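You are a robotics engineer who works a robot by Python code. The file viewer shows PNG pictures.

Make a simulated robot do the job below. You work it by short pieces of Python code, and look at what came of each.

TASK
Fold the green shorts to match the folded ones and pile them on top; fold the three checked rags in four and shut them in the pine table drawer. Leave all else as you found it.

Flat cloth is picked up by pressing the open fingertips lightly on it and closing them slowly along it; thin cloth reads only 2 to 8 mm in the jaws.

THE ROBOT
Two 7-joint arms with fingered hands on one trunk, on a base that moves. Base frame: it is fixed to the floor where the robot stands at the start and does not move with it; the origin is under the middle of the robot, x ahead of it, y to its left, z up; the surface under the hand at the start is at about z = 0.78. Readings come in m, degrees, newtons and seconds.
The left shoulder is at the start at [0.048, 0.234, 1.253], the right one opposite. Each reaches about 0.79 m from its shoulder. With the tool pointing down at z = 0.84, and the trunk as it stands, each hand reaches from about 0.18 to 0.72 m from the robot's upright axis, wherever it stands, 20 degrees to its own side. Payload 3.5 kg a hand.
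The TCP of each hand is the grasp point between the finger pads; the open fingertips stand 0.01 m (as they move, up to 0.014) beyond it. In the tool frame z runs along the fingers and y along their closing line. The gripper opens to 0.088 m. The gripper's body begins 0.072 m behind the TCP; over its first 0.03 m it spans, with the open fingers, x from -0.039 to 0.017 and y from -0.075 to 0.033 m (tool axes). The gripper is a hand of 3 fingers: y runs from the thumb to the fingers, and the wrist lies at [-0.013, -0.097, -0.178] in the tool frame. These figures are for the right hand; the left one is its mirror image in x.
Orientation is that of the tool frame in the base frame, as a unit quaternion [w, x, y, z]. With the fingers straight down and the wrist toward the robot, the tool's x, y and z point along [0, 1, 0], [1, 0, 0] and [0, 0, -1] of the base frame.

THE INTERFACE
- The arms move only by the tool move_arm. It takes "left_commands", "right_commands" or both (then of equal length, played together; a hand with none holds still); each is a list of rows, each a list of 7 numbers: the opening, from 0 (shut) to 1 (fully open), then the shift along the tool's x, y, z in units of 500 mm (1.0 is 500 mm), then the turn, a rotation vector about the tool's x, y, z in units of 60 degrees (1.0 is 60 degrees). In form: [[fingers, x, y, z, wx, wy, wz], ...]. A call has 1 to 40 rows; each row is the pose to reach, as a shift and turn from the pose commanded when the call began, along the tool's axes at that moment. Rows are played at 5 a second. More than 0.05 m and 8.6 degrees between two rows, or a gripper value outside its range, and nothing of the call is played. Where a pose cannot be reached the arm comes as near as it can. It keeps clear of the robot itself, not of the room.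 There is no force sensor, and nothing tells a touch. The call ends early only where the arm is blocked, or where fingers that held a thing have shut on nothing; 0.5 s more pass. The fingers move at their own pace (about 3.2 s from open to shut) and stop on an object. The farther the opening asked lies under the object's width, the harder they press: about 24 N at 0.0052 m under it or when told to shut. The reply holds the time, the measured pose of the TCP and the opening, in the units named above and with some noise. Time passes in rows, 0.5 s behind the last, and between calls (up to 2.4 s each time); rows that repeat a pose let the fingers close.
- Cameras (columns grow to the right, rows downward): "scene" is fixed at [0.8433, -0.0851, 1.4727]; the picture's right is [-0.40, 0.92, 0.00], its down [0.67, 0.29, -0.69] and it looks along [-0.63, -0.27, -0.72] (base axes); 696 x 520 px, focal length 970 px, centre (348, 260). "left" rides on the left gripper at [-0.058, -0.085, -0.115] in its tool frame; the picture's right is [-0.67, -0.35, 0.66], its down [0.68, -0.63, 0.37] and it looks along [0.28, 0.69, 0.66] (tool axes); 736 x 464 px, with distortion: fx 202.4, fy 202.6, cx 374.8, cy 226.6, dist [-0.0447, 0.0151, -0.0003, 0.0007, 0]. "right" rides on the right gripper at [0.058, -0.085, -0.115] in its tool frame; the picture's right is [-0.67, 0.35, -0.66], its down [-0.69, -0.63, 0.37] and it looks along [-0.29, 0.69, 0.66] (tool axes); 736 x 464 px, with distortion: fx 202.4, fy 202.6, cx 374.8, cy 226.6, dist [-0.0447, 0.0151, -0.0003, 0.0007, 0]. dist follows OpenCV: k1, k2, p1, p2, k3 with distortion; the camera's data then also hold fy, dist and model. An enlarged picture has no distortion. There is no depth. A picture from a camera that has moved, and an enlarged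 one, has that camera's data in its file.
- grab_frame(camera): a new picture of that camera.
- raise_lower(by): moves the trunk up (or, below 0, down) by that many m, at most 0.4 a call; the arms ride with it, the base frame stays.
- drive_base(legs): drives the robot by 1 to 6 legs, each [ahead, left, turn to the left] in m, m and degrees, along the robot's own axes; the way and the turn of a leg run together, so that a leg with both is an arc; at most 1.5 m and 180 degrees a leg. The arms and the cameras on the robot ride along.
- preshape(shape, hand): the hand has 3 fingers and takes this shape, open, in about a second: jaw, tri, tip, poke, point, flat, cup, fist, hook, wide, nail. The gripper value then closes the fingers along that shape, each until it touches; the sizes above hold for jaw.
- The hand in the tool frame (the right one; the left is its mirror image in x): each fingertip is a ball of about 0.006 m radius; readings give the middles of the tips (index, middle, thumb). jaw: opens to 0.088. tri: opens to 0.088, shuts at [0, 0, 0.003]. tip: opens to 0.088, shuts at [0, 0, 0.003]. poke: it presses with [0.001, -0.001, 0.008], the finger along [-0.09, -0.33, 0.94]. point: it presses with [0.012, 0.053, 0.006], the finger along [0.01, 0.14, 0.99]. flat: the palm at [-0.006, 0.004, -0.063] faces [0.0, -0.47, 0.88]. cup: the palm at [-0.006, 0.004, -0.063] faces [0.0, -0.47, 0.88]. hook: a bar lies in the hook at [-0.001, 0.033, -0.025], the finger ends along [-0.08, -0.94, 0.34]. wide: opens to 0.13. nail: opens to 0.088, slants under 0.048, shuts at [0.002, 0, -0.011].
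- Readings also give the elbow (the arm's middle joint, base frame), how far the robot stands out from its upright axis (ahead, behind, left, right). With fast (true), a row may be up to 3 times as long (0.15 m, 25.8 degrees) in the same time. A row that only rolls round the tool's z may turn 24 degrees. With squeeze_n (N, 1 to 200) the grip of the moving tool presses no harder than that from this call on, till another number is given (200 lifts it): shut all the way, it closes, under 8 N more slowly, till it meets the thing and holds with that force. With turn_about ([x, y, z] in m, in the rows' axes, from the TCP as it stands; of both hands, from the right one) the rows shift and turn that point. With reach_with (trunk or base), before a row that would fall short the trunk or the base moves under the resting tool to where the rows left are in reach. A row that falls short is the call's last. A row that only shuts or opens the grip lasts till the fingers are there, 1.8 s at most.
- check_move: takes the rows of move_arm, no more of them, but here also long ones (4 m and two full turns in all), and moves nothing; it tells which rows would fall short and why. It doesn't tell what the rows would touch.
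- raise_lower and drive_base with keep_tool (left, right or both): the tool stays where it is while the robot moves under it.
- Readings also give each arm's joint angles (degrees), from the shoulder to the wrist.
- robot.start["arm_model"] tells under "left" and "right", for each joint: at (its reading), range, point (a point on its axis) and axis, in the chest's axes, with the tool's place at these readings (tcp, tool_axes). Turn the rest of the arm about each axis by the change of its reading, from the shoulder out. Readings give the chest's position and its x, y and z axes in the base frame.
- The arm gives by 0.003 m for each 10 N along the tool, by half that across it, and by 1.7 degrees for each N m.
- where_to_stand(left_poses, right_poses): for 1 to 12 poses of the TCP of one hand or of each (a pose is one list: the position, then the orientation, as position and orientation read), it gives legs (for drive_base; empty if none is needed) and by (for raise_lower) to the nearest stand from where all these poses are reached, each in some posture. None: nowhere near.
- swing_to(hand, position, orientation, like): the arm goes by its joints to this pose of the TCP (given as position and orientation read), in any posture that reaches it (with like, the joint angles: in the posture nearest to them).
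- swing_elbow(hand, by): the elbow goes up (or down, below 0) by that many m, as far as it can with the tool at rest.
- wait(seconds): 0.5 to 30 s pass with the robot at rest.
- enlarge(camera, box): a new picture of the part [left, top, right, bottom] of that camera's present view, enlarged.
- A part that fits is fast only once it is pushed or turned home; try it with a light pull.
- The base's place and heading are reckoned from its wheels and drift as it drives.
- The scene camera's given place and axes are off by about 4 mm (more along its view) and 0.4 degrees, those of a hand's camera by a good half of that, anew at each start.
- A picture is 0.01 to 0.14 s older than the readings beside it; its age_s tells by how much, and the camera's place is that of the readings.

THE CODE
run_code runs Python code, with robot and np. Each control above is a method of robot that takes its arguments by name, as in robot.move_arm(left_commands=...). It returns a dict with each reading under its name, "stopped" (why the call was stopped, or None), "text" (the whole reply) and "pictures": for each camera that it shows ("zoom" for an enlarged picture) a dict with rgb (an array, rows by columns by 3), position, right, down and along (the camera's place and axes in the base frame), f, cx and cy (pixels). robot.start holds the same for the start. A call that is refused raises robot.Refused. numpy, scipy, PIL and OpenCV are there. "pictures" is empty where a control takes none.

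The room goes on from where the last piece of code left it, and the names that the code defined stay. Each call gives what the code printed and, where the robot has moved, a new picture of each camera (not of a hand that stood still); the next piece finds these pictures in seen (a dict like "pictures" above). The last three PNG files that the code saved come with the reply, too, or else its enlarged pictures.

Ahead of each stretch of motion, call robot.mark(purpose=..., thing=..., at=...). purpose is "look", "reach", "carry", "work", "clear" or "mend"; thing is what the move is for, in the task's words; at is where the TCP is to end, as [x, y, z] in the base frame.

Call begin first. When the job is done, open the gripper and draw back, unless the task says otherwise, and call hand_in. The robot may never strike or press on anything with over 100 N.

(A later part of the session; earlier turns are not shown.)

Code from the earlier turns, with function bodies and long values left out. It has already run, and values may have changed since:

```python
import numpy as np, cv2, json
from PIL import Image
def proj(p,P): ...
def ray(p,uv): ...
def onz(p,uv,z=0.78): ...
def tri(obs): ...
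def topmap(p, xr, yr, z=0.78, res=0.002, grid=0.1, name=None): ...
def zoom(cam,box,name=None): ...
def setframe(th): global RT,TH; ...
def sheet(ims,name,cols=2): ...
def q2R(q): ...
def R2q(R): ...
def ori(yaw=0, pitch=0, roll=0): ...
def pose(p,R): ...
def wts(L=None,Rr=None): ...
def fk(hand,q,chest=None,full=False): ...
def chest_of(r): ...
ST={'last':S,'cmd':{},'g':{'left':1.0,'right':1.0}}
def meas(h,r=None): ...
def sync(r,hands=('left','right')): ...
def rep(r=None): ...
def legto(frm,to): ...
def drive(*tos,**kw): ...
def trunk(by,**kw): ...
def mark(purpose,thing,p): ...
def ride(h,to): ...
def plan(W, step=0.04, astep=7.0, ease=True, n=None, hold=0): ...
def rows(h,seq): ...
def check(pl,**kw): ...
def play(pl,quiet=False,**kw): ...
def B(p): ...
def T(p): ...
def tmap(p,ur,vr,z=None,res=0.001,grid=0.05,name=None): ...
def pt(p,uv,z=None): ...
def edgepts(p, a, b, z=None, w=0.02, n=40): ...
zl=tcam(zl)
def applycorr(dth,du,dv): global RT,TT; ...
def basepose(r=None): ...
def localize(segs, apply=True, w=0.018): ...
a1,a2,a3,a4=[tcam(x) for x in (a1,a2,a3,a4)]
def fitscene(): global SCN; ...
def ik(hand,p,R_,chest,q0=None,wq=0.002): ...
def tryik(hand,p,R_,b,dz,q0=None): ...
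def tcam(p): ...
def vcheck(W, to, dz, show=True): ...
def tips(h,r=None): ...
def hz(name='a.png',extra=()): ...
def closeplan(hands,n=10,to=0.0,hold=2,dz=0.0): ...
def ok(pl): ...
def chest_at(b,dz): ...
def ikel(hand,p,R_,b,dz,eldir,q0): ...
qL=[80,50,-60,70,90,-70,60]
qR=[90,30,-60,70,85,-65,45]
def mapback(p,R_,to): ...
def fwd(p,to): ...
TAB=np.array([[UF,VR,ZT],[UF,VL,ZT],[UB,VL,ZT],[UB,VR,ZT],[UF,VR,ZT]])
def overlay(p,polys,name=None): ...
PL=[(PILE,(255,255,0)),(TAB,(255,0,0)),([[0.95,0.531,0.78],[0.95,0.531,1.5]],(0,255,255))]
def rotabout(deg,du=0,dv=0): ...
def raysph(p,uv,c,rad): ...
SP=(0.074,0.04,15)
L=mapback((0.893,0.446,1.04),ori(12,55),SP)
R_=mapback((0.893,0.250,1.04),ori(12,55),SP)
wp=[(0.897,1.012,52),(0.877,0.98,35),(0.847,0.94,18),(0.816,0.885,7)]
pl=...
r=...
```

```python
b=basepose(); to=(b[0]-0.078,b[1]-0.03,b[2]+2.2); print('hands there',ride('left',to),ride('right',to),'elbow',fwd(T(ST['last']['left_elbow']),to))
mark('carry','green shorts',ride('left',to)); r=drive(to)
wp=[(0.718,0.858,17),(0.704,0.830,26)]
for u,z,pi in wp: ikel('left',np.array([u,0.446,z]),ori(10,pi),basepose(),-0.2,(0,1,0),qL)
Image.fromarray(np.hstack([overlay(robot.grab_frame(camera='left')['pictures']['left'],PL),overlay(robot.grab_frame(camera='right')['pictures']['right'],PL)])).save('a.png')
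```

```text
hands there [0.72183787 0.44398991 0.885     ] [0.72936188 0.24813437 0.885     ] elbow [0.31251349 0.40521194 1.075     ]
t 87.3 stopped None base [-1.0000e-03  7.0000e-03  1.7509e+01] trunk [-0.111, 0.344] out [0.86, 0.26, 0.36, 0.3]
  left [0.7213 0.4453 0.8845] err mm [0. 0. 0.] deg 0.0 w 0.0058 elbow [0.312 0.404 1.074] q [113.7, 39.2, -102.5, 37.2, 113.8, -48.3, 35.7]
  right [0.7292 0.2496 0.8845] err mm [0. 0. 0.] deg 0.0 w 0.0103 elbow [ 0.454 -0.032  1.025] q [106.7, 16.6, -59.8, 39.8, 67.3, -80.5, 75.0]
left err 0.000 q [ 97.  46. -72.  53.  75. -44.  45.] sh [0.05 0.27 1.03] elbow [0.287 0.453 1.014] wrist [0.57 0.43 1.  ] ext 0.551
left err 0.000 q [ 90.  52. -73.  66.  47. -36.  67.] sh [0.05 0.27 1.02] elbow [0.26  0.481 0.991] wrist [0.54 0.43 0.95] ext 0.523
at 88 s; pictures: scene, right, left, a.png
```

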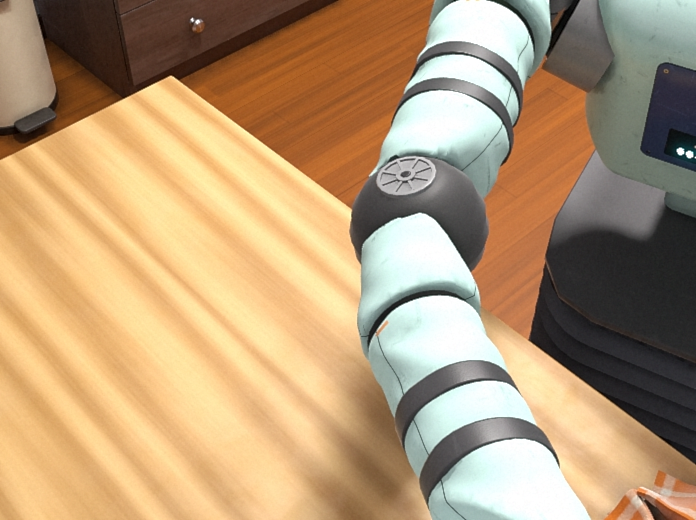

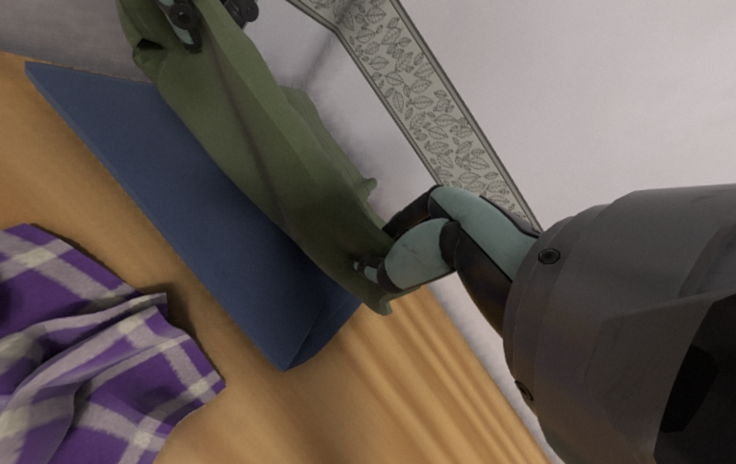

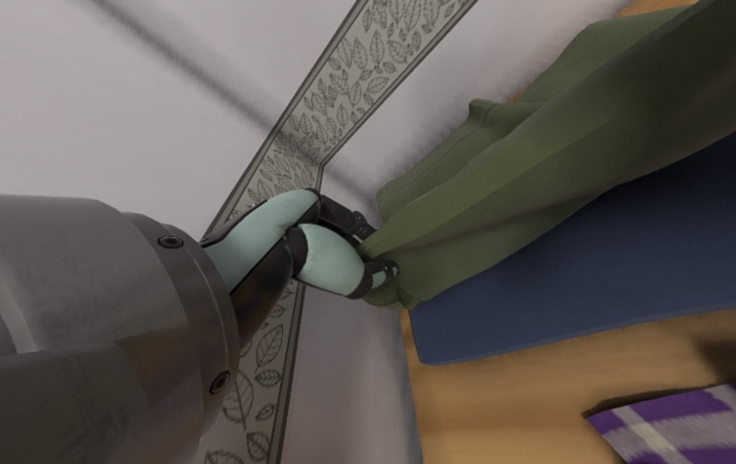

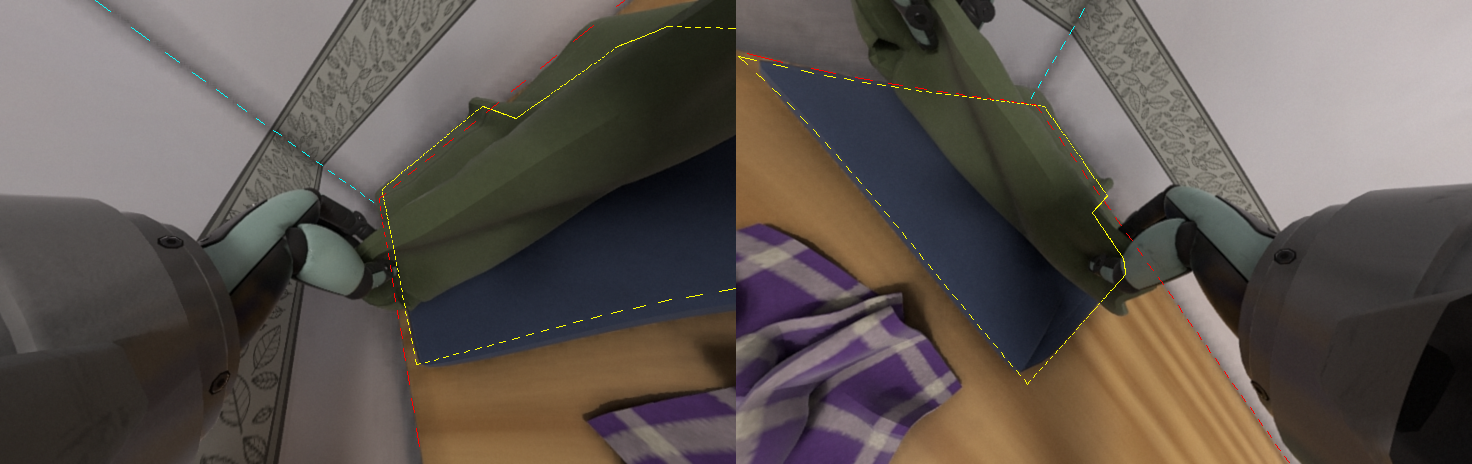

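```python
pl=plan({'left':[((0.706,0.446,0.832),ori(12,11),0.0)],'right':[((0.706,0.250,0.830),ori(10,18),0.0)]},step=0.015)
mark('carry','green shorts',(0.706,0.446,0.832)); r=play(pl)
if not r['stopped']:
    pl=plan({'left':[((0.684,0.446,0.833),ori(12,3),0.6)],'right':[((0.684,0.250,0.831),ori(10,10),0.6)]},n=10,ease=False)
    mark('clear','green shorts',(0.684,0.446,0.833)); r=play(pl)
```

```text
t 89.3 stopped None base [-1.0000e-03  7.0000e-03  1.7509e+01] trunk [-0.111, 0.344] out [0.84, 0.26, 0.4, 0.3]
  left [0.7037 0.4454 0.8347] err mm [-2.3 -0.6  2.7] deg 0.2 w 0.0058 elbow [0.294 0.435 1.072] q [112.2, 45.6, -109.6, 53.7, 97.4, -33.0, 48.3]
  right [0.7037 0.2493 0.8319] err mm [-2.3 -0.7  1.9] deg 0.2 w 0.0103 elbow [ 0.465 -0.062  0.978] q [97.5, 20.2, -66.4, 60.3, 50.5, -85.0, 100.2]
   ["left joints allow a turn about the tool's z of: [0.0, -60.0]", "right joints allow a turn about the tool's z of: [40.0, -90.0]"]
t 92.5 stopped None base [-1.0000e-03  7.0000e-03  1.7509e+01] trunk [-0.111, 0.344] out [0.84, 0.26, 0.4, 0.3]
  left [0.6819 0.4454 0.8327] err mm [-2.1 -0.6 -0.3] deg 0.1 w 0.0504 elbow [0.29  0.441 1.074] q [112.0, 47.0, -105.8, 53.8, 107.6, -43.6, 42.1]
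  right [0.6839 0.2502 0.8309] err mm [-0.1  0.2 -0.1] deg 0.4 w 0.0516 elbow [ 0.463 -0.059  0.98 ] q [97.8, 19.5, -62.9, 60.4, 58.9, -90.5, 98.0]
   ["left joints allow a turn about the tool's z of: [30.0, -60.0]", "right joints allow a turn about the tool's z of: [30.0, -80.0]"]
at 93 s; pictures: scene, right, left
```

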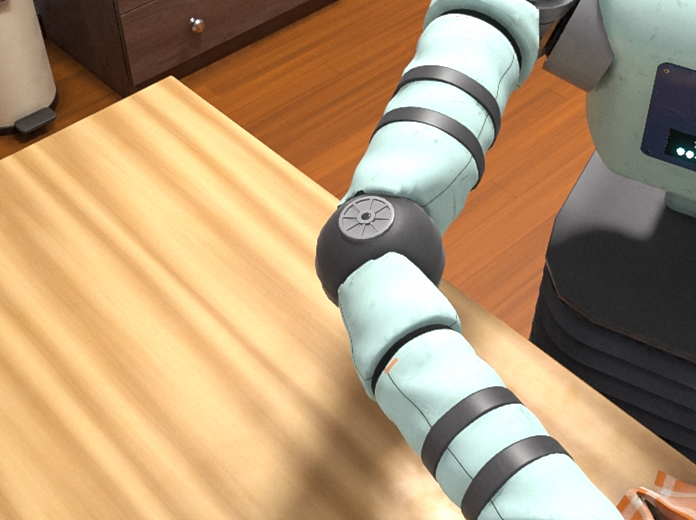

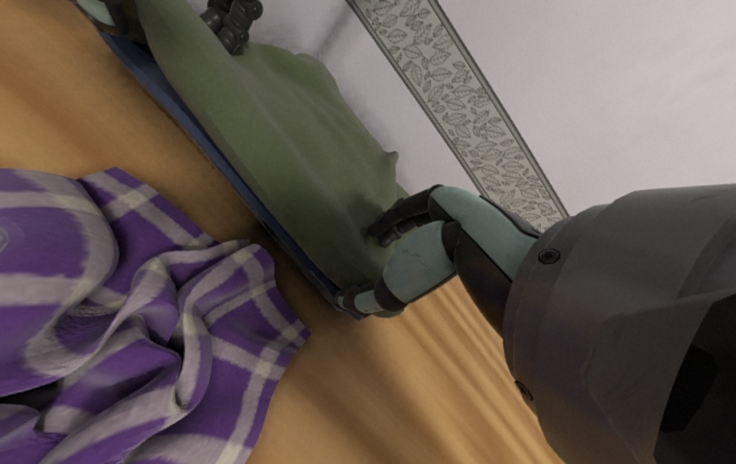

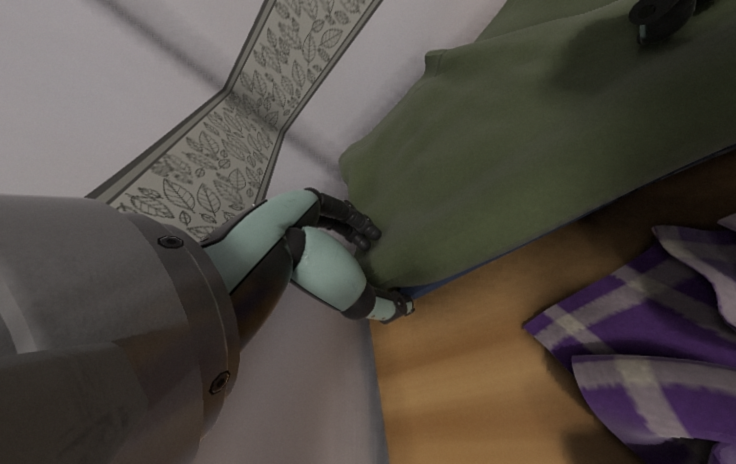

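```python
pl=plan({'left':[((0.684,0.44,0.875),ori(12,2),0.6),((0.675,0.36,0.97),ori(5,0),0.6)],'right':[((0.684,0.245,0.875),ori(10,6),0.6),((0.64,0.13,0.98),ori(25,0),0.6)]},step=0.035)
ikel('left',np.array([0.675,0.36,0.97]),ori(5,0),basepose(),-0.2,(0,1,0),qL)
if check(pl):
    mark('clear','green shorts',(0.675,0.36,0.97)); r=play(pl)
    c1=tcam(zoom('left',[330,20,736,464])); c2=tcam(zoom('right',[0,0,420,464]))
    m1=tmap(c1,(0.55,1.0),(0.08,0.56),z=0.82,res=0.0008); m2=tmap(c2,(0.55,1.0),(0.08,0.56),z=0.82,res=0.0008)
    sheet([m1,m2],'a.png')
```

```text
left err 0.000 q [112.  44. -69.  54. 102. -80.  47.] sh [0.05 0.27 1.03] elbow [0.303 0.422 1.087] wrist [0.58 0.36 1.15] ext 0.549
8 rows: every row is in reach
t 95.1 stopped None base [-1.0000e-03  7.0000e-03  1.7509e+01] trunk [-0.111, 0.344] out [0.81, 0.26, 0.38, 0.4]
  left [0.6722 0.3582 0.9705] err mm [-2.8 -1.8  0.5] deg 0.4 w 0.0504 elbow [0.286 0.412 1.145] q [126.3, 45.9, -101.1, 56.7, 120.7, -63.7, 43.2]
  right [0.6391 0.1295 0.9805] err mm [-0.9 -0.5  0.5] deg 0.4 w 0.0518 elbow [ 0.491 -0.182  1.049] q [101.9, 45.6, -49.3, 88.6, 96.4, -111.5, 87.8]
   ["left joints allow a turn about the tool's z of: [40.0, -60.0]", "right joints allow a turn about the tool's z of: [90.0, -100.0]"]
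at 95 s; pictures: scene, right, left, a.png
```

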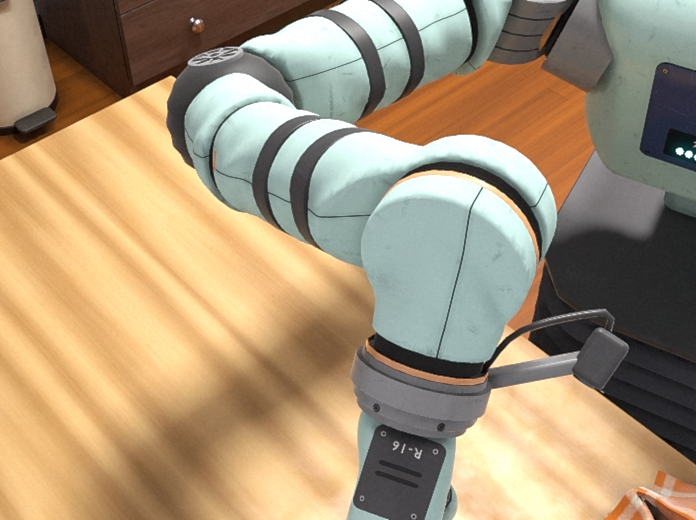

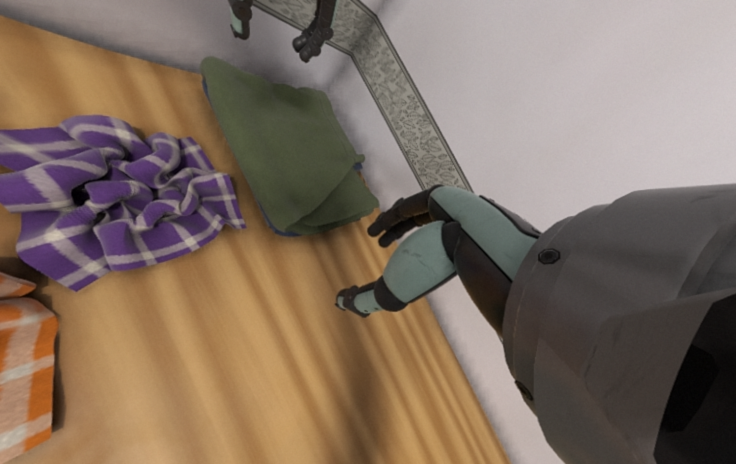

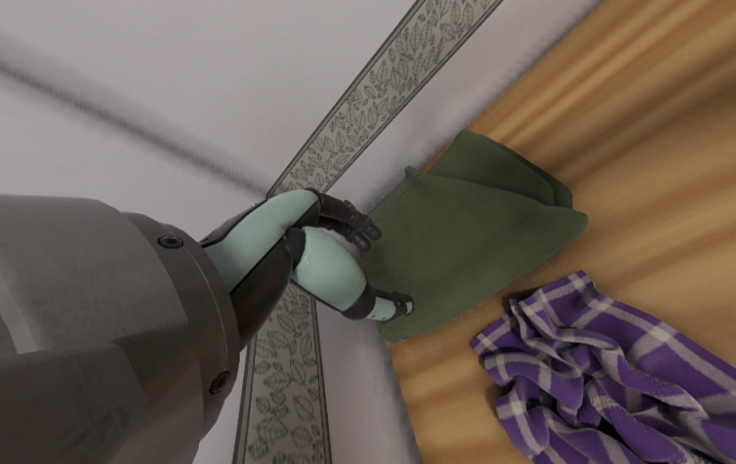

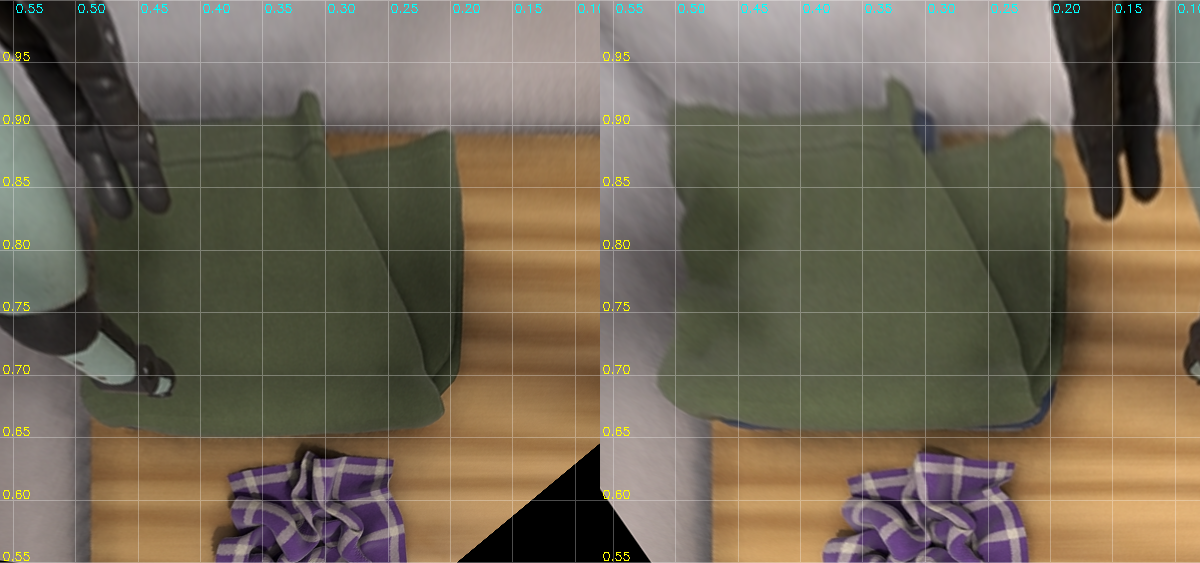

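```python
d1=tcam(zoom('left',[450,250,736,464])); d2=tcam(zoom('right',[0,90,270,310])); d3=tcam(zoom('right',[190,40,400,250])); d4=tcam(zoom('left',[360,110,610,350]))
sheet([d1['rgb'],d2['rgb'],d3['rgb'],d4['rgb']],'a.png')
tmap(zl,(0.30,0.70),(0.08,0.54),z=0.79,res=0.0005,name='b.png')
```

```text
at 95 s; pictures: a.png, b.png
```

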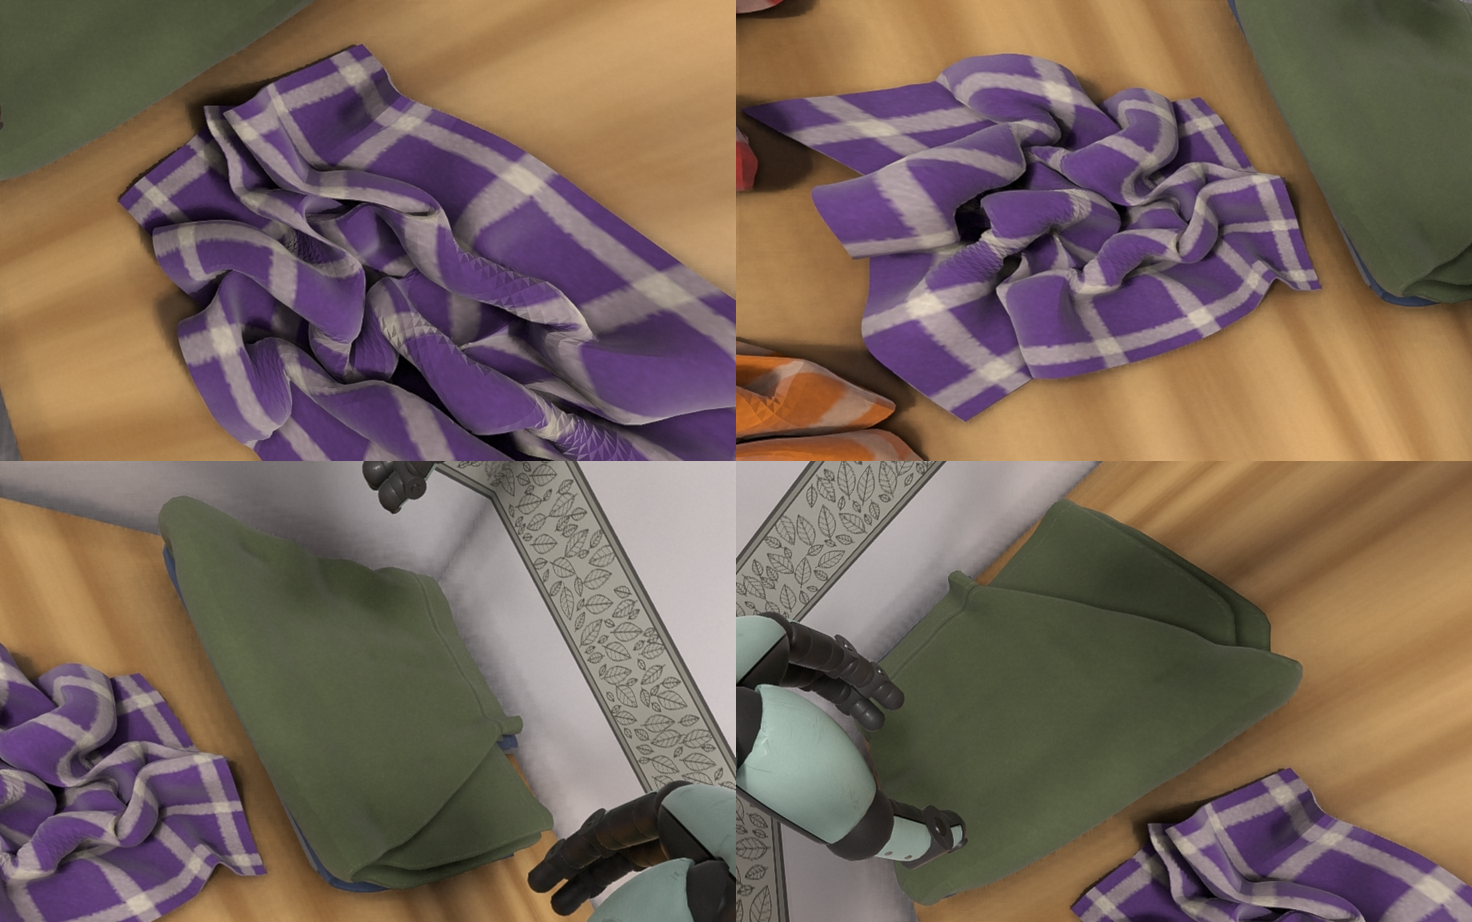

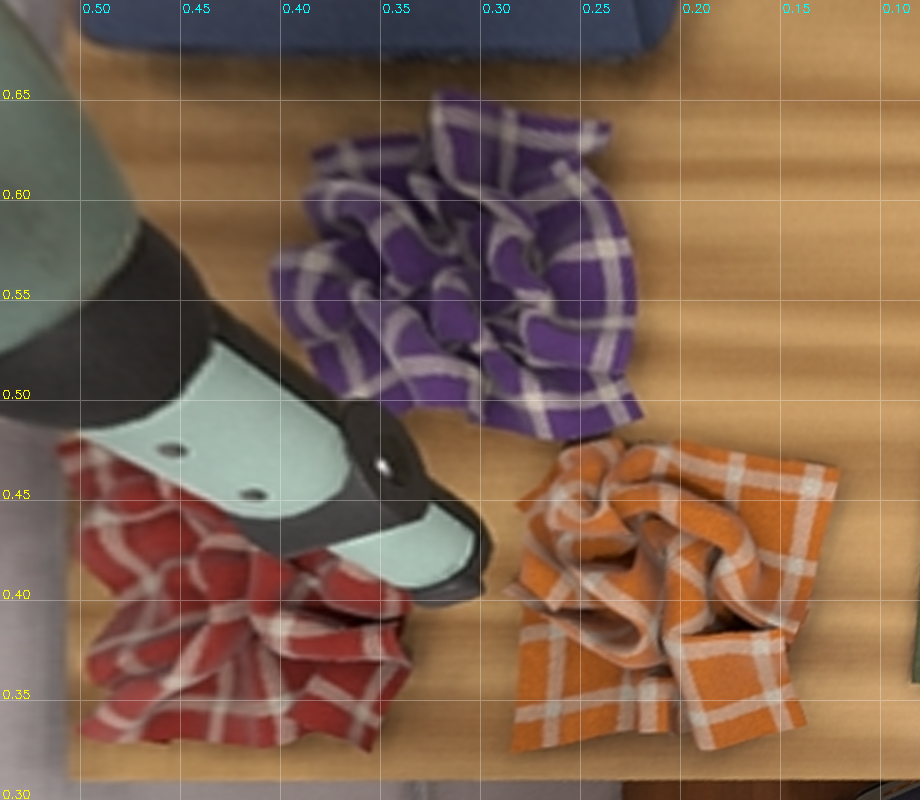

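```python
to=(-0.36,-0.03,2)
mark('reach','pine table drawer',ride('right',to)); r=drive(to)
```

```text
t 98.0 stopped None base [-0.366 -0.036  2.409] trunk [-0.111, 0.344] out [0.81, 0.26, 0.38, 0.4]
  left [0.3765 0.1288 0.9701] err mm [0. 0. 0.] deg 0.0 w 0.0504 elbow [0.019 0.283 1.144] q [126.3, 45.9, -101.1, 56.6, 120.8, -63.7, 43.1]
  right [ 0.2846 -0.0832  0.9802] err mm [0. 0. 0.] deg 0.0 w 0.0518 elbow [ 0.059 -0.345  1.048] q [101.7, 45.6, -49.1, 88.4, 96.5, -111.2, 87.6]
at 98 s; pictures: scene, right, left
```

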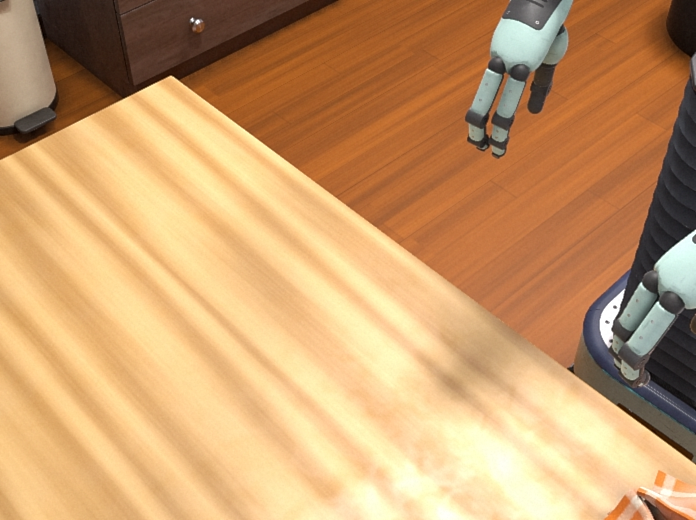

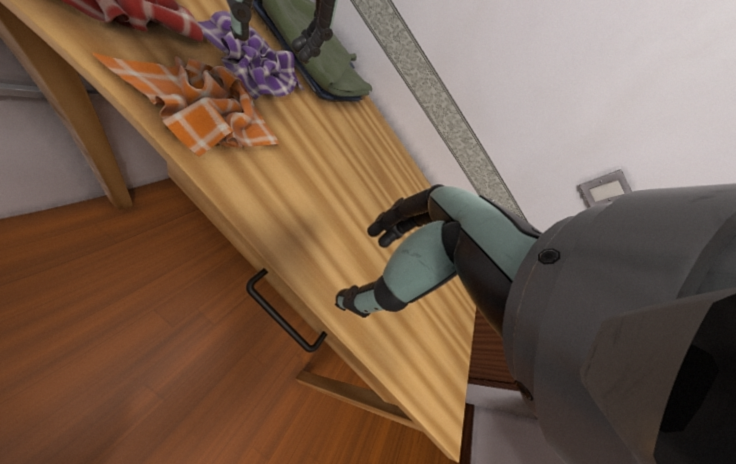

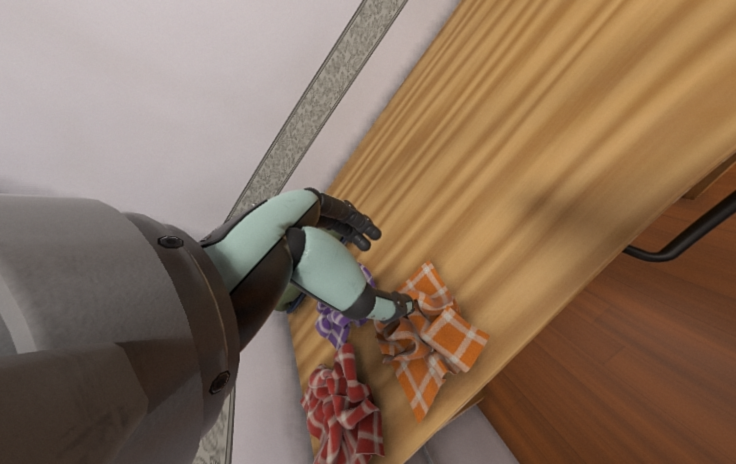

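```python
print('dark thing',pt(seen['scene'],[(668,30),(690,52)],0.0))
e1=zoom('left',[370,120,736,464]); e2=zoom('right',[130,100,480,464]); e3=zoom('right',[230,250,350,370]); e4=zoom('left',[600,160,736,290]); e5=zoom('left',[280,240,500,464])
localize([(e1,'front',-0.1,0.42),(e2,'right',0.33,0.85),(e5,'left',0.5,0.64)],w=0.014)
print(basepose())
e1,e2,e3,e4,e5=[tcam(x) for x in (e1,e2,e3,e4,e5)]
sheet([overlay(e1,PL),overlay(e2,PL),e3['rgb'],e4['rgb']],'a.png')
print('tips in scene',proj(tcam(seen['scene']),tips('right')).round(0).tolist(),proj(tcam(seen['scene']),tips('left')).round(0).tolist())
m1=tmap(e5,(0.29,0.69),(0.08,0.54),z=0.785,res=0.0006); m2=tmap(zoom('right',[70,0,320,170]),(0.29,0.69),(0.08,0.54),z=0.785,res=0.0006)
sheet([m1,m2],'b.png')
```

```text
dark thing [[-1.32653562 -0.76015218  0.        ]
 [-1.2832993  -0.66370069  0.        ]]
front 33 med mm -0.0, mad 0.2
right 28 med mm 3.2, mad 3.2
left 40 med mm -0.2, mad 0.2
corr deg -0.54 du 0.0082 dv -0.0030
[-0.35853851 -0.03541466  1.87164434]
tips in scene [[497.0, 152.0], [482.0, 145.0], [532.0, 107.0]] [[623.0, 367.0], [639.0, 382.0], [700.0, 329.0]]
at 98 s; pictures: a.png, b.png
```

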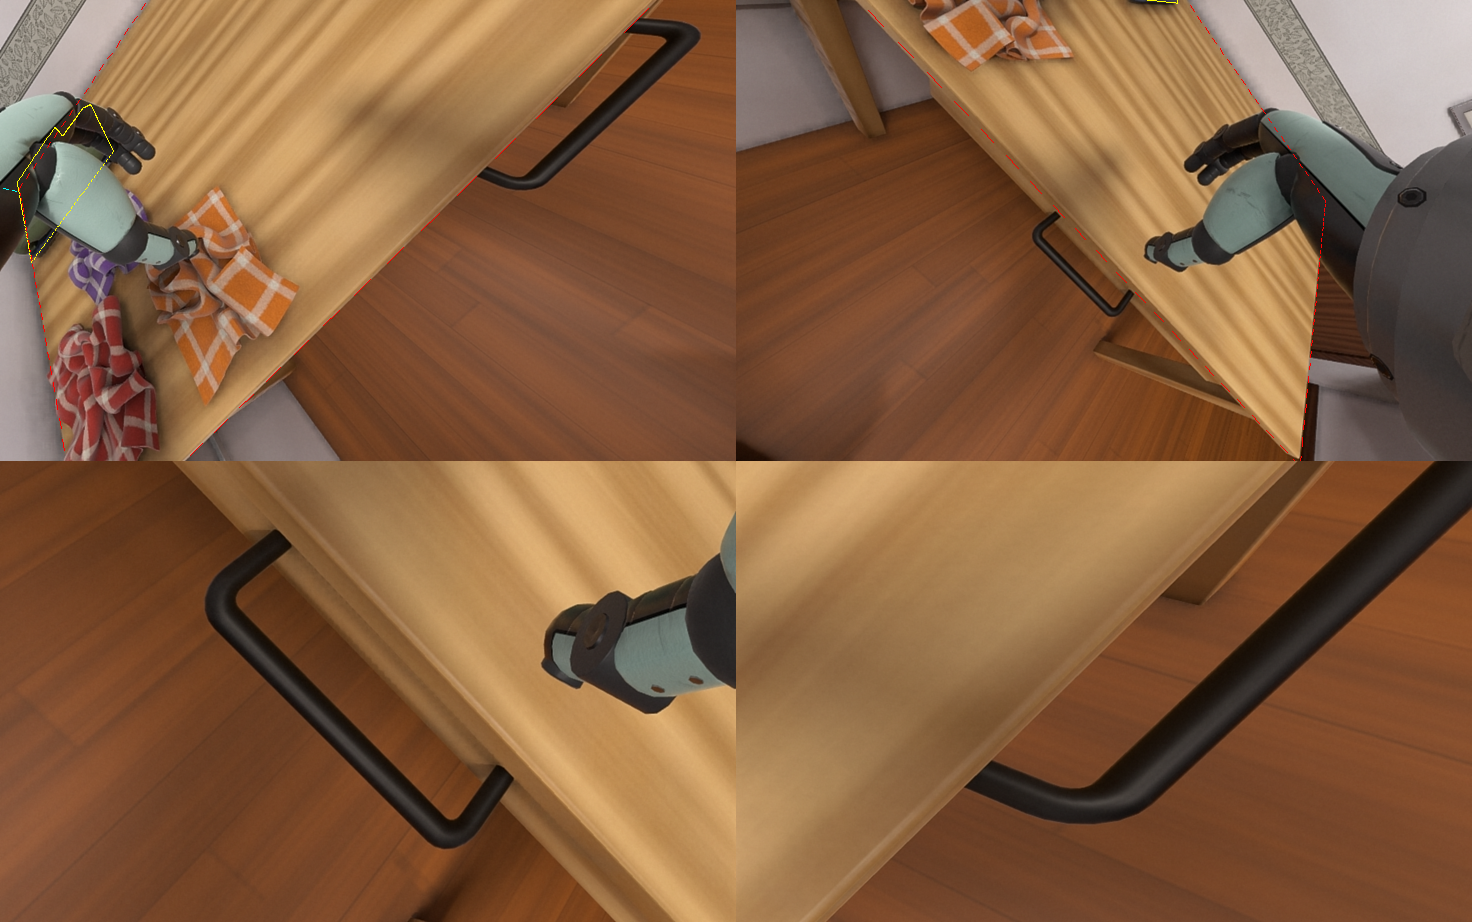

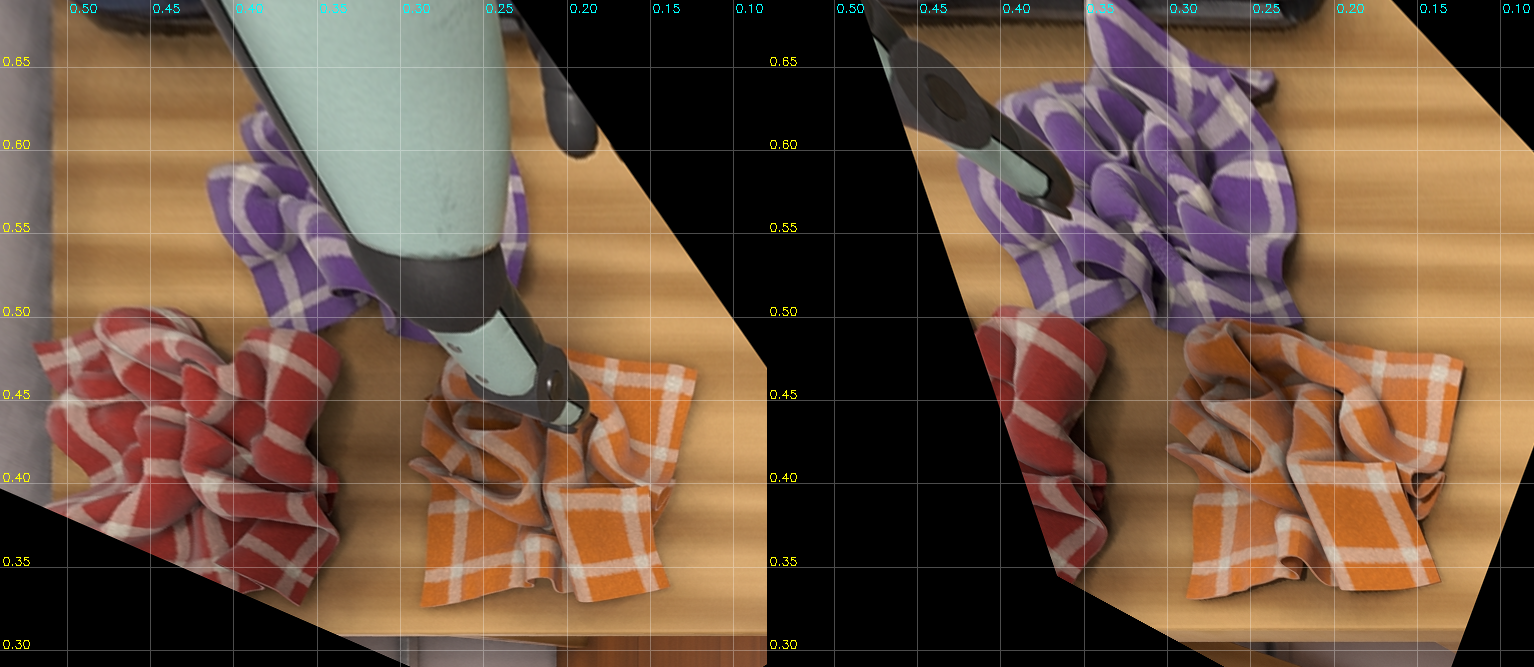

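```python
print('left bend',tri([(e3,(222,140)),(e4,(369,339))])); print('right bend',tri([(e3,(449,372)),(e1,(686,36))]),tri([(e3,(449,372)),(a1,(237,332)),(a2,(411,125))]))
for z in (0.711,): print('post feet',onz(a1,np.array([310.,292]),z),onz(e3,np.array([[284.,77],[505,312]]),z))
print('bar thickness',np.linalg.norm(np.diff(onz(e3,np.array([[322.,266],[340,247]]),0.711),axis=0)))
print('drawer front: right bottom corner',onz(a3,np.array([365.,255]),0.68),onz(a3,np.array([365.,255]),0.66))
for z in (0.69,0.68,0.67,0.66): print(z,onz(a1,np.array([[0.,218],[620,445]]),z).round(3).tolist(),onz(a3,np.array([365.,255]),z).round(3),onz(e2,np.array([194.,92]),z).round(3))
print('table underside',[onz(a1,np.array([[0.,108],[736,405]]),z).round(3).tolist() for z in (0.76,0.755,0.75)])
```

```text
left bend (array([ 0.28984057, -0.05108086,  0.7219582 ]), [0.0023834931629335004, 0.0023834931629334866])
right bend (array([ 0.28990242, -0.19741699,  0.71658065]), [0.0031448162712547976, 0.0031448162712548423]) (array([ 0.28988916, -0.20197914,  0.71067509]), [0.003964764338681615, 0.0018440355348474542, 0.003990602507518698])
post feet [ 0.32245229 -0.20937174  0.711     ] [[ 0.33014032 -0.04812224  0.711     ]
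 [ 0.32936846 -0.20778193  0.711     ]]
bar thickness 0.010063982357367851
drawer front: right bottom corner [ 0.32434966 -0.43746424  0.68      ] [ 0.33839155 -0.44038278  0.66      ]
0.69 [[0.315, -0.134, 0.69], [0.32, -0.319, 0.69]] [ 0.317 -0.436  0.69 ] [0.327 0.177 0.69 ]
0.68 [[0.322, -0.127, 0.68], [0.327, -0.317, 0.68]] [ 0.324 -0.437  0.68 ] [0.33  0.182 0.68 ]
0.67 [[0.329, -0.12, 0.67], [0.334, -0.315, 0.67]] [ 0.331 -0.439  0.67 ] [0.333 0.188 0.67 ]
0.66 [[0.336, -0.113, 0.66], [0.341, -0.314, 0.66]] [ 0.338 -0.44   0.66 ] [0.336 0.193 0.66 ]
table underside [[[0.307, -0.162, 0.76], [0.324, -0.365, 0.76]], [[0.312, -0.159, 0.755], [0.328, -0.364, 0.755]], [[0.316, -0.155, 0.75], [0.333, -0.364, 0.75]]]
at 98 s; pictures: none, as the robot has not moved
```

```python
RH=ori(8,70); BAR=np.array([0.288,-0.135,0.715]); zt=RH[:,2]
pre=BAR-0.04*zt
pl=plan({'right':[((0.235,-0.115,0.86),ori(10,38),0.5),(pre,RH,0.45)]},step=0.04,astep=8)
pl2={'right':pl['right']+[(BAR+0.009*zt,RH,0.45),(BAR+0.009*zt+[-0.11,0,0],RH,0),(BAR+0.009*zt+[-0.22,0,0],RH,0)]}
if check(pl2):
    mark('reach','pine table drawer',pre); r=play(pl)
    f1=tcam(zoom('right',[270,170,470,370]))
    Image.fromarray(overlay(f1,[([[0.288,-0.05,0.715],[0.288,-0.2,0.715]],(255,255,0)),(TAB,(255,0,0))])).save('a.png')
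```

```text
14 rows: every row is in reach
t 101.1 stopped None base [-0.359 -0.035  1.872] trunk [-0.111, 0.344] out [0.81, 0.26, 0.37, 0.46]
  left [0.3856 0.1218 0.9703] err mm [-0.3 -0.4  0.2] deg 0.0 w 0.0504 elbow [0.029 0.279 1.144] q [126.2, 45.8, -101.1, 56.4, 120.8, -63.7, 43.0]
  right [ 0.2512 -0.1409  0.7292] err mm [ 0.4 -0.6  0.5] deg 0.4 w 0.0396 elbow [-0.057 -0.419  0.82 ] q [50.3, 44.1, -71.6, 97.5, -46.4, -85.4, 143.8]
   ["right joints allow a turn about the tool's z of: [100.0, -360.0]"]
at 101 s; pictures: scene, right, a.png
```

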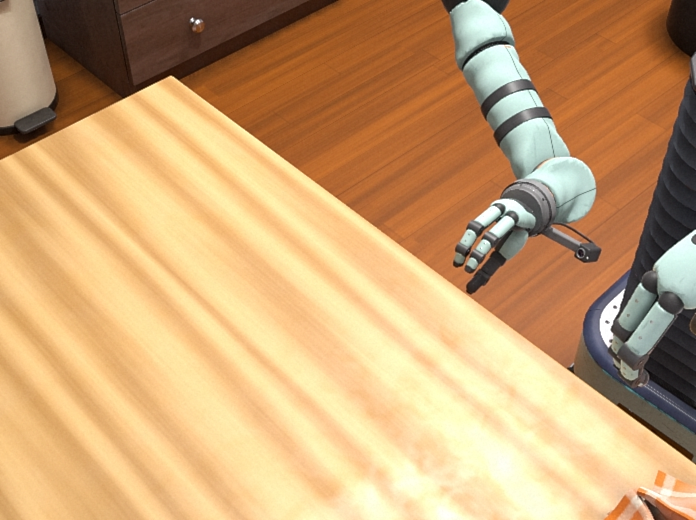

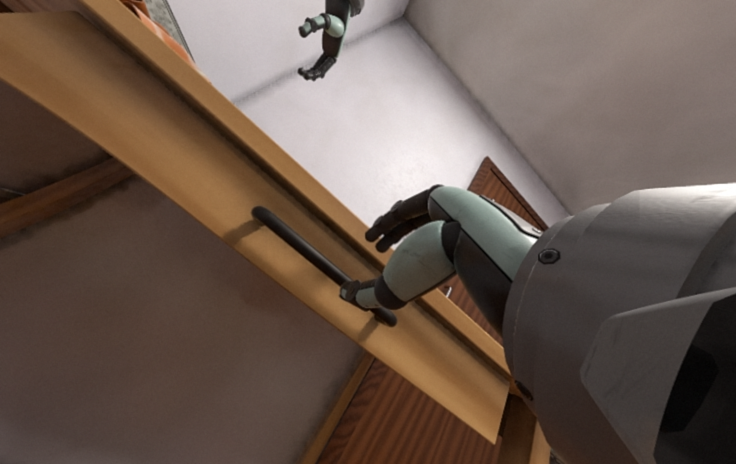

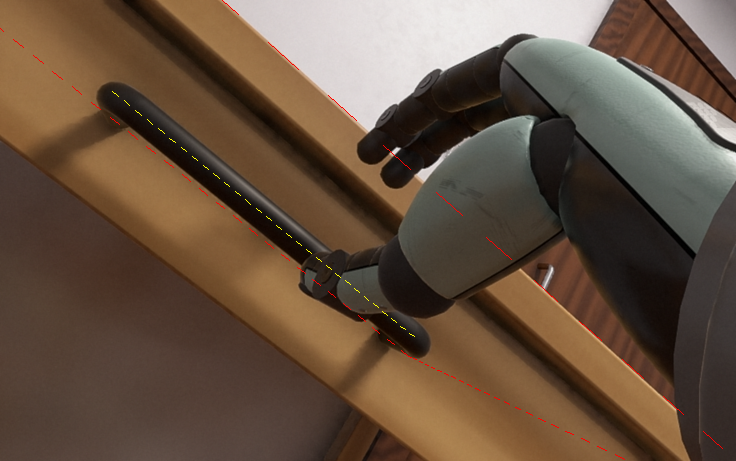

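```python
BAR=np.array([0.288,-0.135,0.714]); G=BAR+0.010*zt
pl=plan({'right':[(G,RH,0.40)]},step=0.015); 
mark('reach','pine table drawer',G); r=play(pl,quiet=True)
if not r['stopped']:
    r=play(closeplan(('right',),n=4,hold=1)); print(r['right_fingertips'])
    pl=plan({'right':[(G+[-0.04,0,0],RH,0.0)]},step=0.012)
    mark('work','pine table drawer',G+[-0.215,0,0]); r=play(pl); print(r['right_fingertips'])
```

```text
t 105.0 stopped None base [-0.358 -0.035  1.872] trunk [-0.111, 0.344] out [0.81, 0.26, 0.38, 0.43]
  left [0.3866 0.1219 0.9701] err mm [ 0.8 -0.4  0. ] deg 0.0 w 0.0504 elbow [0.028 0.28  1.146] q [126.4, 46.1, -101.2, 57.0, 120.7, -63.7, 43.3]
  right [ 0.2992 -0.1335  0.7086] err mm [ 1.9  0.2 -2. ] deg 0.4 w 0.0053 elbow [-0.039 -0.387  0.815] q [54.1, 38.4, -71.2, 83.3, -49.4, -80.3, 149.1]
   ["right joints allow a turn about the tool's z of: [100.0, -140.0]"]
[[0.0029, 0.0015, 0.0009], [-0.0085, 0.001, -0.0013], [-0.0013, -0.005, 0.0004]]
t 106.4 stopped None base [-0.358 -0.035  1.872] trunk [-0.111, 0.344] out [0.81, 0.26, 0.38, 0.45]
  left [0.3871 0.1214 0.9693] err mm [ 1.3 -0.9 -0.8] deg 0.0 w 0.0504 elbow [0.028 0.28  1.146] q [126.5, 46.1, -101.2, 57.1, 120.7, -63.7, 43.4]
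  right [ 0.263  -0.1348  0.7087] err mm [ 5.7 -1.1 -1.9] deg 0.6 w 0.0017 elbow [-0.054 -0.403  0.811] q [50.7, 40.7, -72.2, 91.0, -48.5, -85.1, 146.9]
   ["right joints allow a turn about the tool's z of: [100.0, -360.0]"]
[[0.0053, 0.0019, 0.0021], [-0.0088, -0.0005, 0.0002], [0.0, -0.0049, 0.0013]]
at 106 s; pictures: scene, right
```

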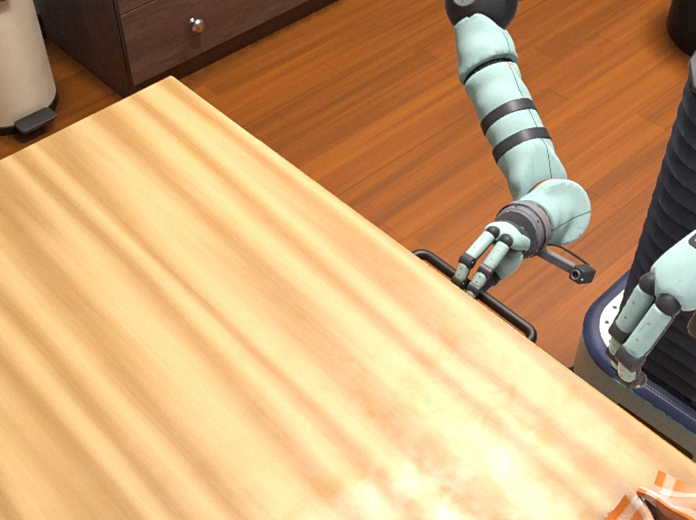

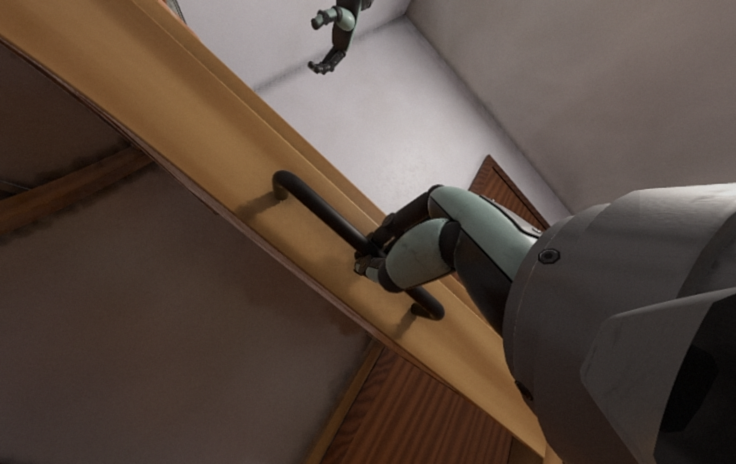

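```python
pl=plan({'right':[(G+[-0.222,0,0],RH,0.0)]},step=0.02)
if check(pl):
    r=play(pl); print(r['right_fingertips'])
```

```text
11 rows: every row is in reach
t 108.9 stopped None base [-0.358 -0.035  1.872] trunk [-0.111, 0.344] out [0.81, 0.26, 0.38, 0.48]
  left [0.3867 0.1214 0.9695] err mm [ 0.9 -0.9 -0.6] deg 0.0 w 0.0504 elbow [0.028 0.279 1.145] q [126.4, 46.0, -101.2, 56.8, 120.7, -63.8, 43.2]
  right [ 0.0811 -0.1348  0.7082] err mm [ 5.8 -1.1 -2.4] deg 0.5 w 0.0017 elbow [-0.143 -0.441  0.781] q [32.5, 44.3, -79.4, 115.2, -56.4, -102.9, 139.7]
   ["right joints allow a turn about the tool's z of: [90.0, -220.0]"]
[[0.0046, 0.0023, 0.0021], [-0.0088, -0.0005, 0.0002], [0.001, -0.0051, 0.0015]]
at 109 s; pictures: scene, right
```

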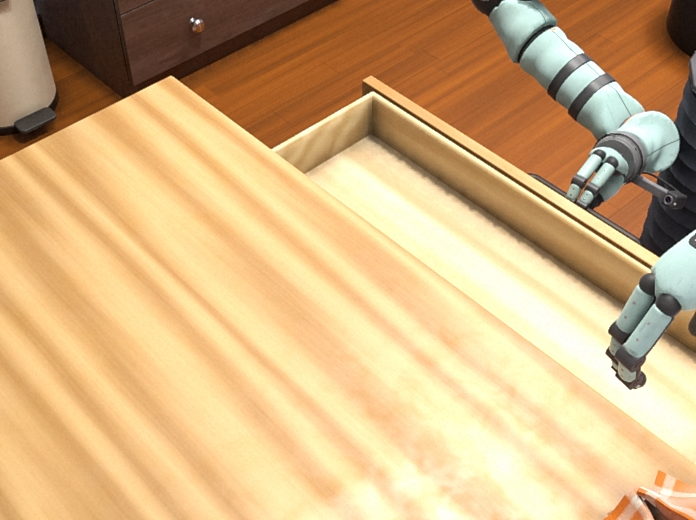

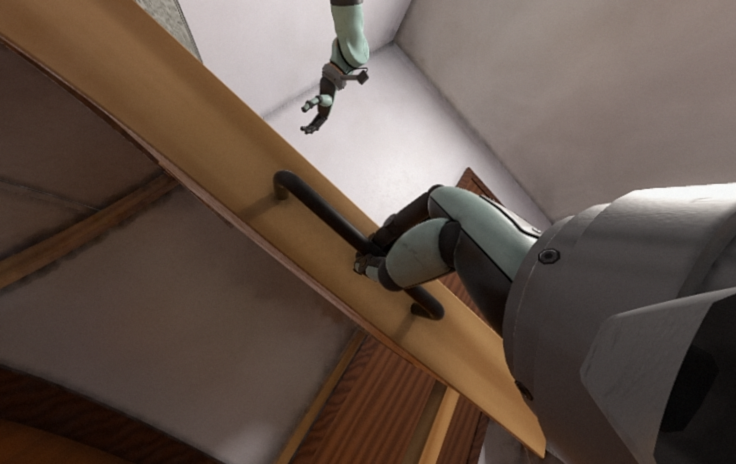

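```python
sync(ST['last'],('right',))
p=ST['cmd']['right'][0]
pl=plan({'right':[(p+[0.002,0,0],RH,0.4),(p-0.03*zt,RH,0.4),(p+[-0.03,0.0,0.07],ori(12,58),0.4),((0.12,-0.02,0.95),ori(28,10),0.36)]},step=[0.01,0.02,0.035,0.04],astep=8)
if check(pl):
    mark('clear','pine table drawer',(0.12,-0.02,0.95)); r=play(pl)
    if not r['stopped']:
        SW=(-0.172,-0.12,8)
        mark('reach','orange checked rag',ride('right',SW)); r=drive(SW)
```

```text
15 rows: right hand would fall short: row 8, 9, 10, 11, 12, 13, 14, 15 (row 8: joint 4 at its end (1 is at the shoulder); short by 0.011 m and 2.0 degrees; another posture of the arm reaches the last pose; with reach_with the robot looks for a place from which the rows are in reach)
at 109 s; pictures: scene
```

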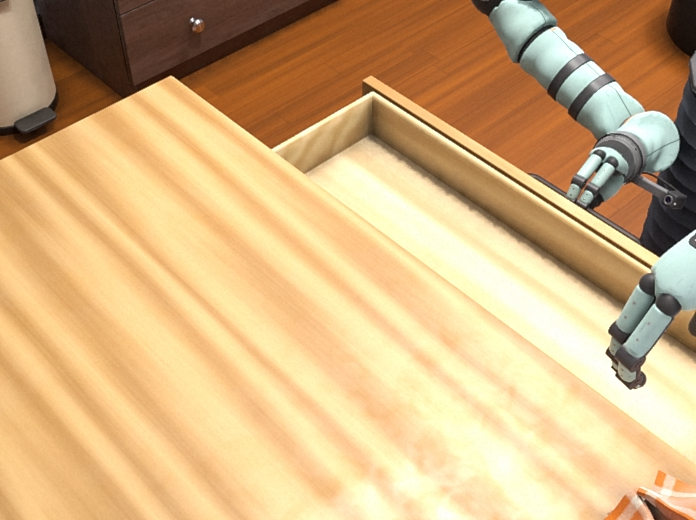

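```python
pl=plan({'right':[(p+[0.002,0,0],RH,0.4),(p-0.028*zt,RH,0.4),(p+[-0.015,0.0,0.085],ori(8,66),0.4),((0.15,-0.07,0.86),ori(15,42),0.38),((0.18,0.06,0.95),ori(28,3),0.36)]},step=[0.01,0.02,0.035,0.04,0.04],astep=8)
if check(pl):
    mark('clear','pine table drawer',(0.18,0.06,0.95)); r=play(pl)
    if not r['stopped']:
        SW=(-0.172,-0.12,8)
        print(ride('left',SW),ride('right',SW))
```

```text
17 rows: every row is in reach
t 113.2 stopped None base [-0.359 -0.035  1.872] trunk [-0.111, 0.344] out [0.81, 0.26, 0.38, 0.31]
  left [0.3855 0.123  0.9702] err mm [-0.3  0.7  0.1] deg 0.0 w 0.0504 elbow [0.029 0.279 1.144] q [126.3, 45.9, -101.1, 56.6, 120.8, -63.8, 43.1]
  right [0.1753 0.0633 0.9523] err mm [-4.7  3.3  2.3] deg 0.5 w 0.0331 elbow [ 0.021 -0.148  0.891] q [81.8, -3.8, -16.4, 100.0, 81.3, -158.0, 92.4]
   ["right joints allow a turn about the tool's z of: [80.0, -120.0]"]
[0.55126149 0.11624534 0.9701    ] [0.35327479 0.03236169 0.95      ]
at 113 s; pictures: scene, right
```

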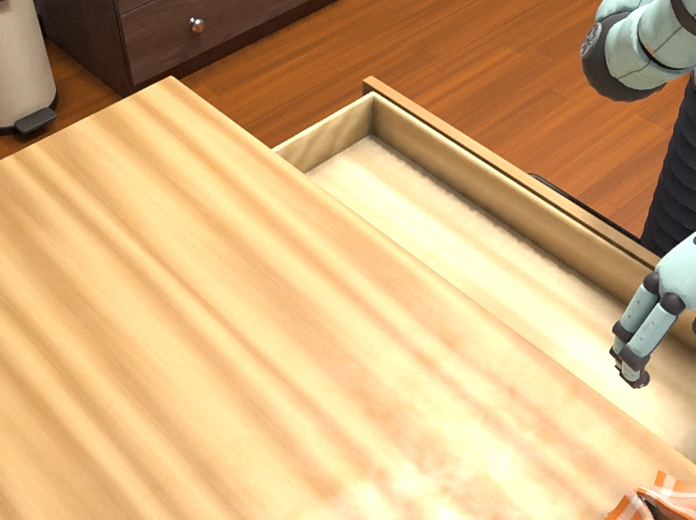

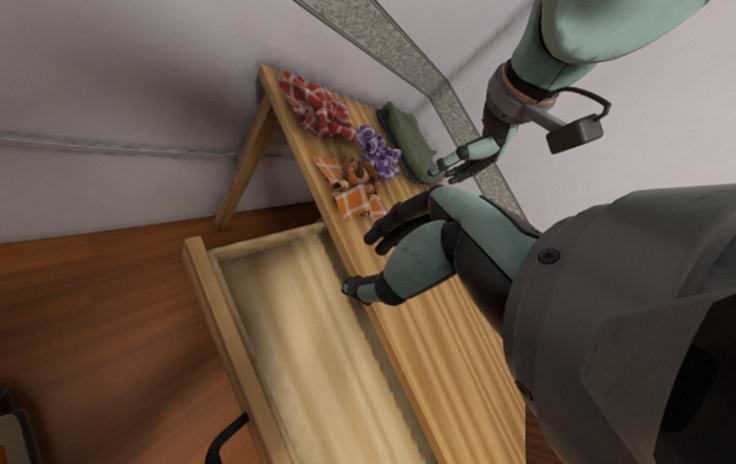

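```python
sync(ST['last'])
g1=tcam(zoom('scene',[260,60,460,210])); g2=tcam(zoom('right',[170,200,350,330])); g3=tcam(zoom('left',[440,180,736,464]))
sheet([g1['rgb'],g2['rgb'],g3['rgb']],'a.png')
for z in (0.755,0.75,0.745,0.74): print(z,pt(seen['scene'],[(371,76),(373,95)],z).round(3).tolist(),pt(seen['right'],[(185,238),(212,254)],z).round(3).tolist())
for z in (0.70,0.69,0.68,0.67): print(z,pt(seen['scene'],[(372,135),(600,288)],z).round(3).tolist(),pt(seen['right'],[(218,263),(322,234)],z).round(3).tolist())
print('handle',pt(seen['scene'],[(535,176)],0.714))
```

```text
0.755 [[0.114, -0.43, 0.755], [0.139, -0.401, 0.755]] [[0.112, 0.182, 0.755], [0.131, 0.154, 0.755]]
0.75 [[0.109, -0.434, 0.75], [0.134, -0.405, 0.75]] [[0.112, 0.183, 0.75], [0.132, 0.155, 0.75]]
0.745 [[0.104, -0.439, 0.745], [0.129, -0.41, 0.745]] [[0.113, 0.185, 0.745], [0.133, 0.156, 0.745]]
0.74 [[0.1, -0.444, 0.74], [0.125, -0.415, 0.74]] [[0.114, 0.187, 0.74], [0.134, 0.158, 0.74]]
0.7 [[0.145, -0.395, 0.7], [0.144, -0.048, 0.7]] [[0.145, 0.153, 0.7], [0.339, 0.149, 0.7]]
0.69 [[0.136, -0.403, 0.69], [0.136, -0.052, 0.69]] [[0.147, 0.155, 0.69], [0.346, 0.151, 0.69]]
0.68 [[0.128, -0.412, 0.68], [0.127, -0.056, 0.68]] [[0.149, 0.157, 0.68], [0.354, 0.154, 0.68]]
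0.67 [[0.119, -0.42, 0.67], [0.119, -0.06, 0.67]] [[0.151, 0.16, 0.67], [0.361, 0.156, 0.67]]
handle [[ 0.07016277 -0.19944285  0.714     ]]
at 113 s; pictures: a.png
```

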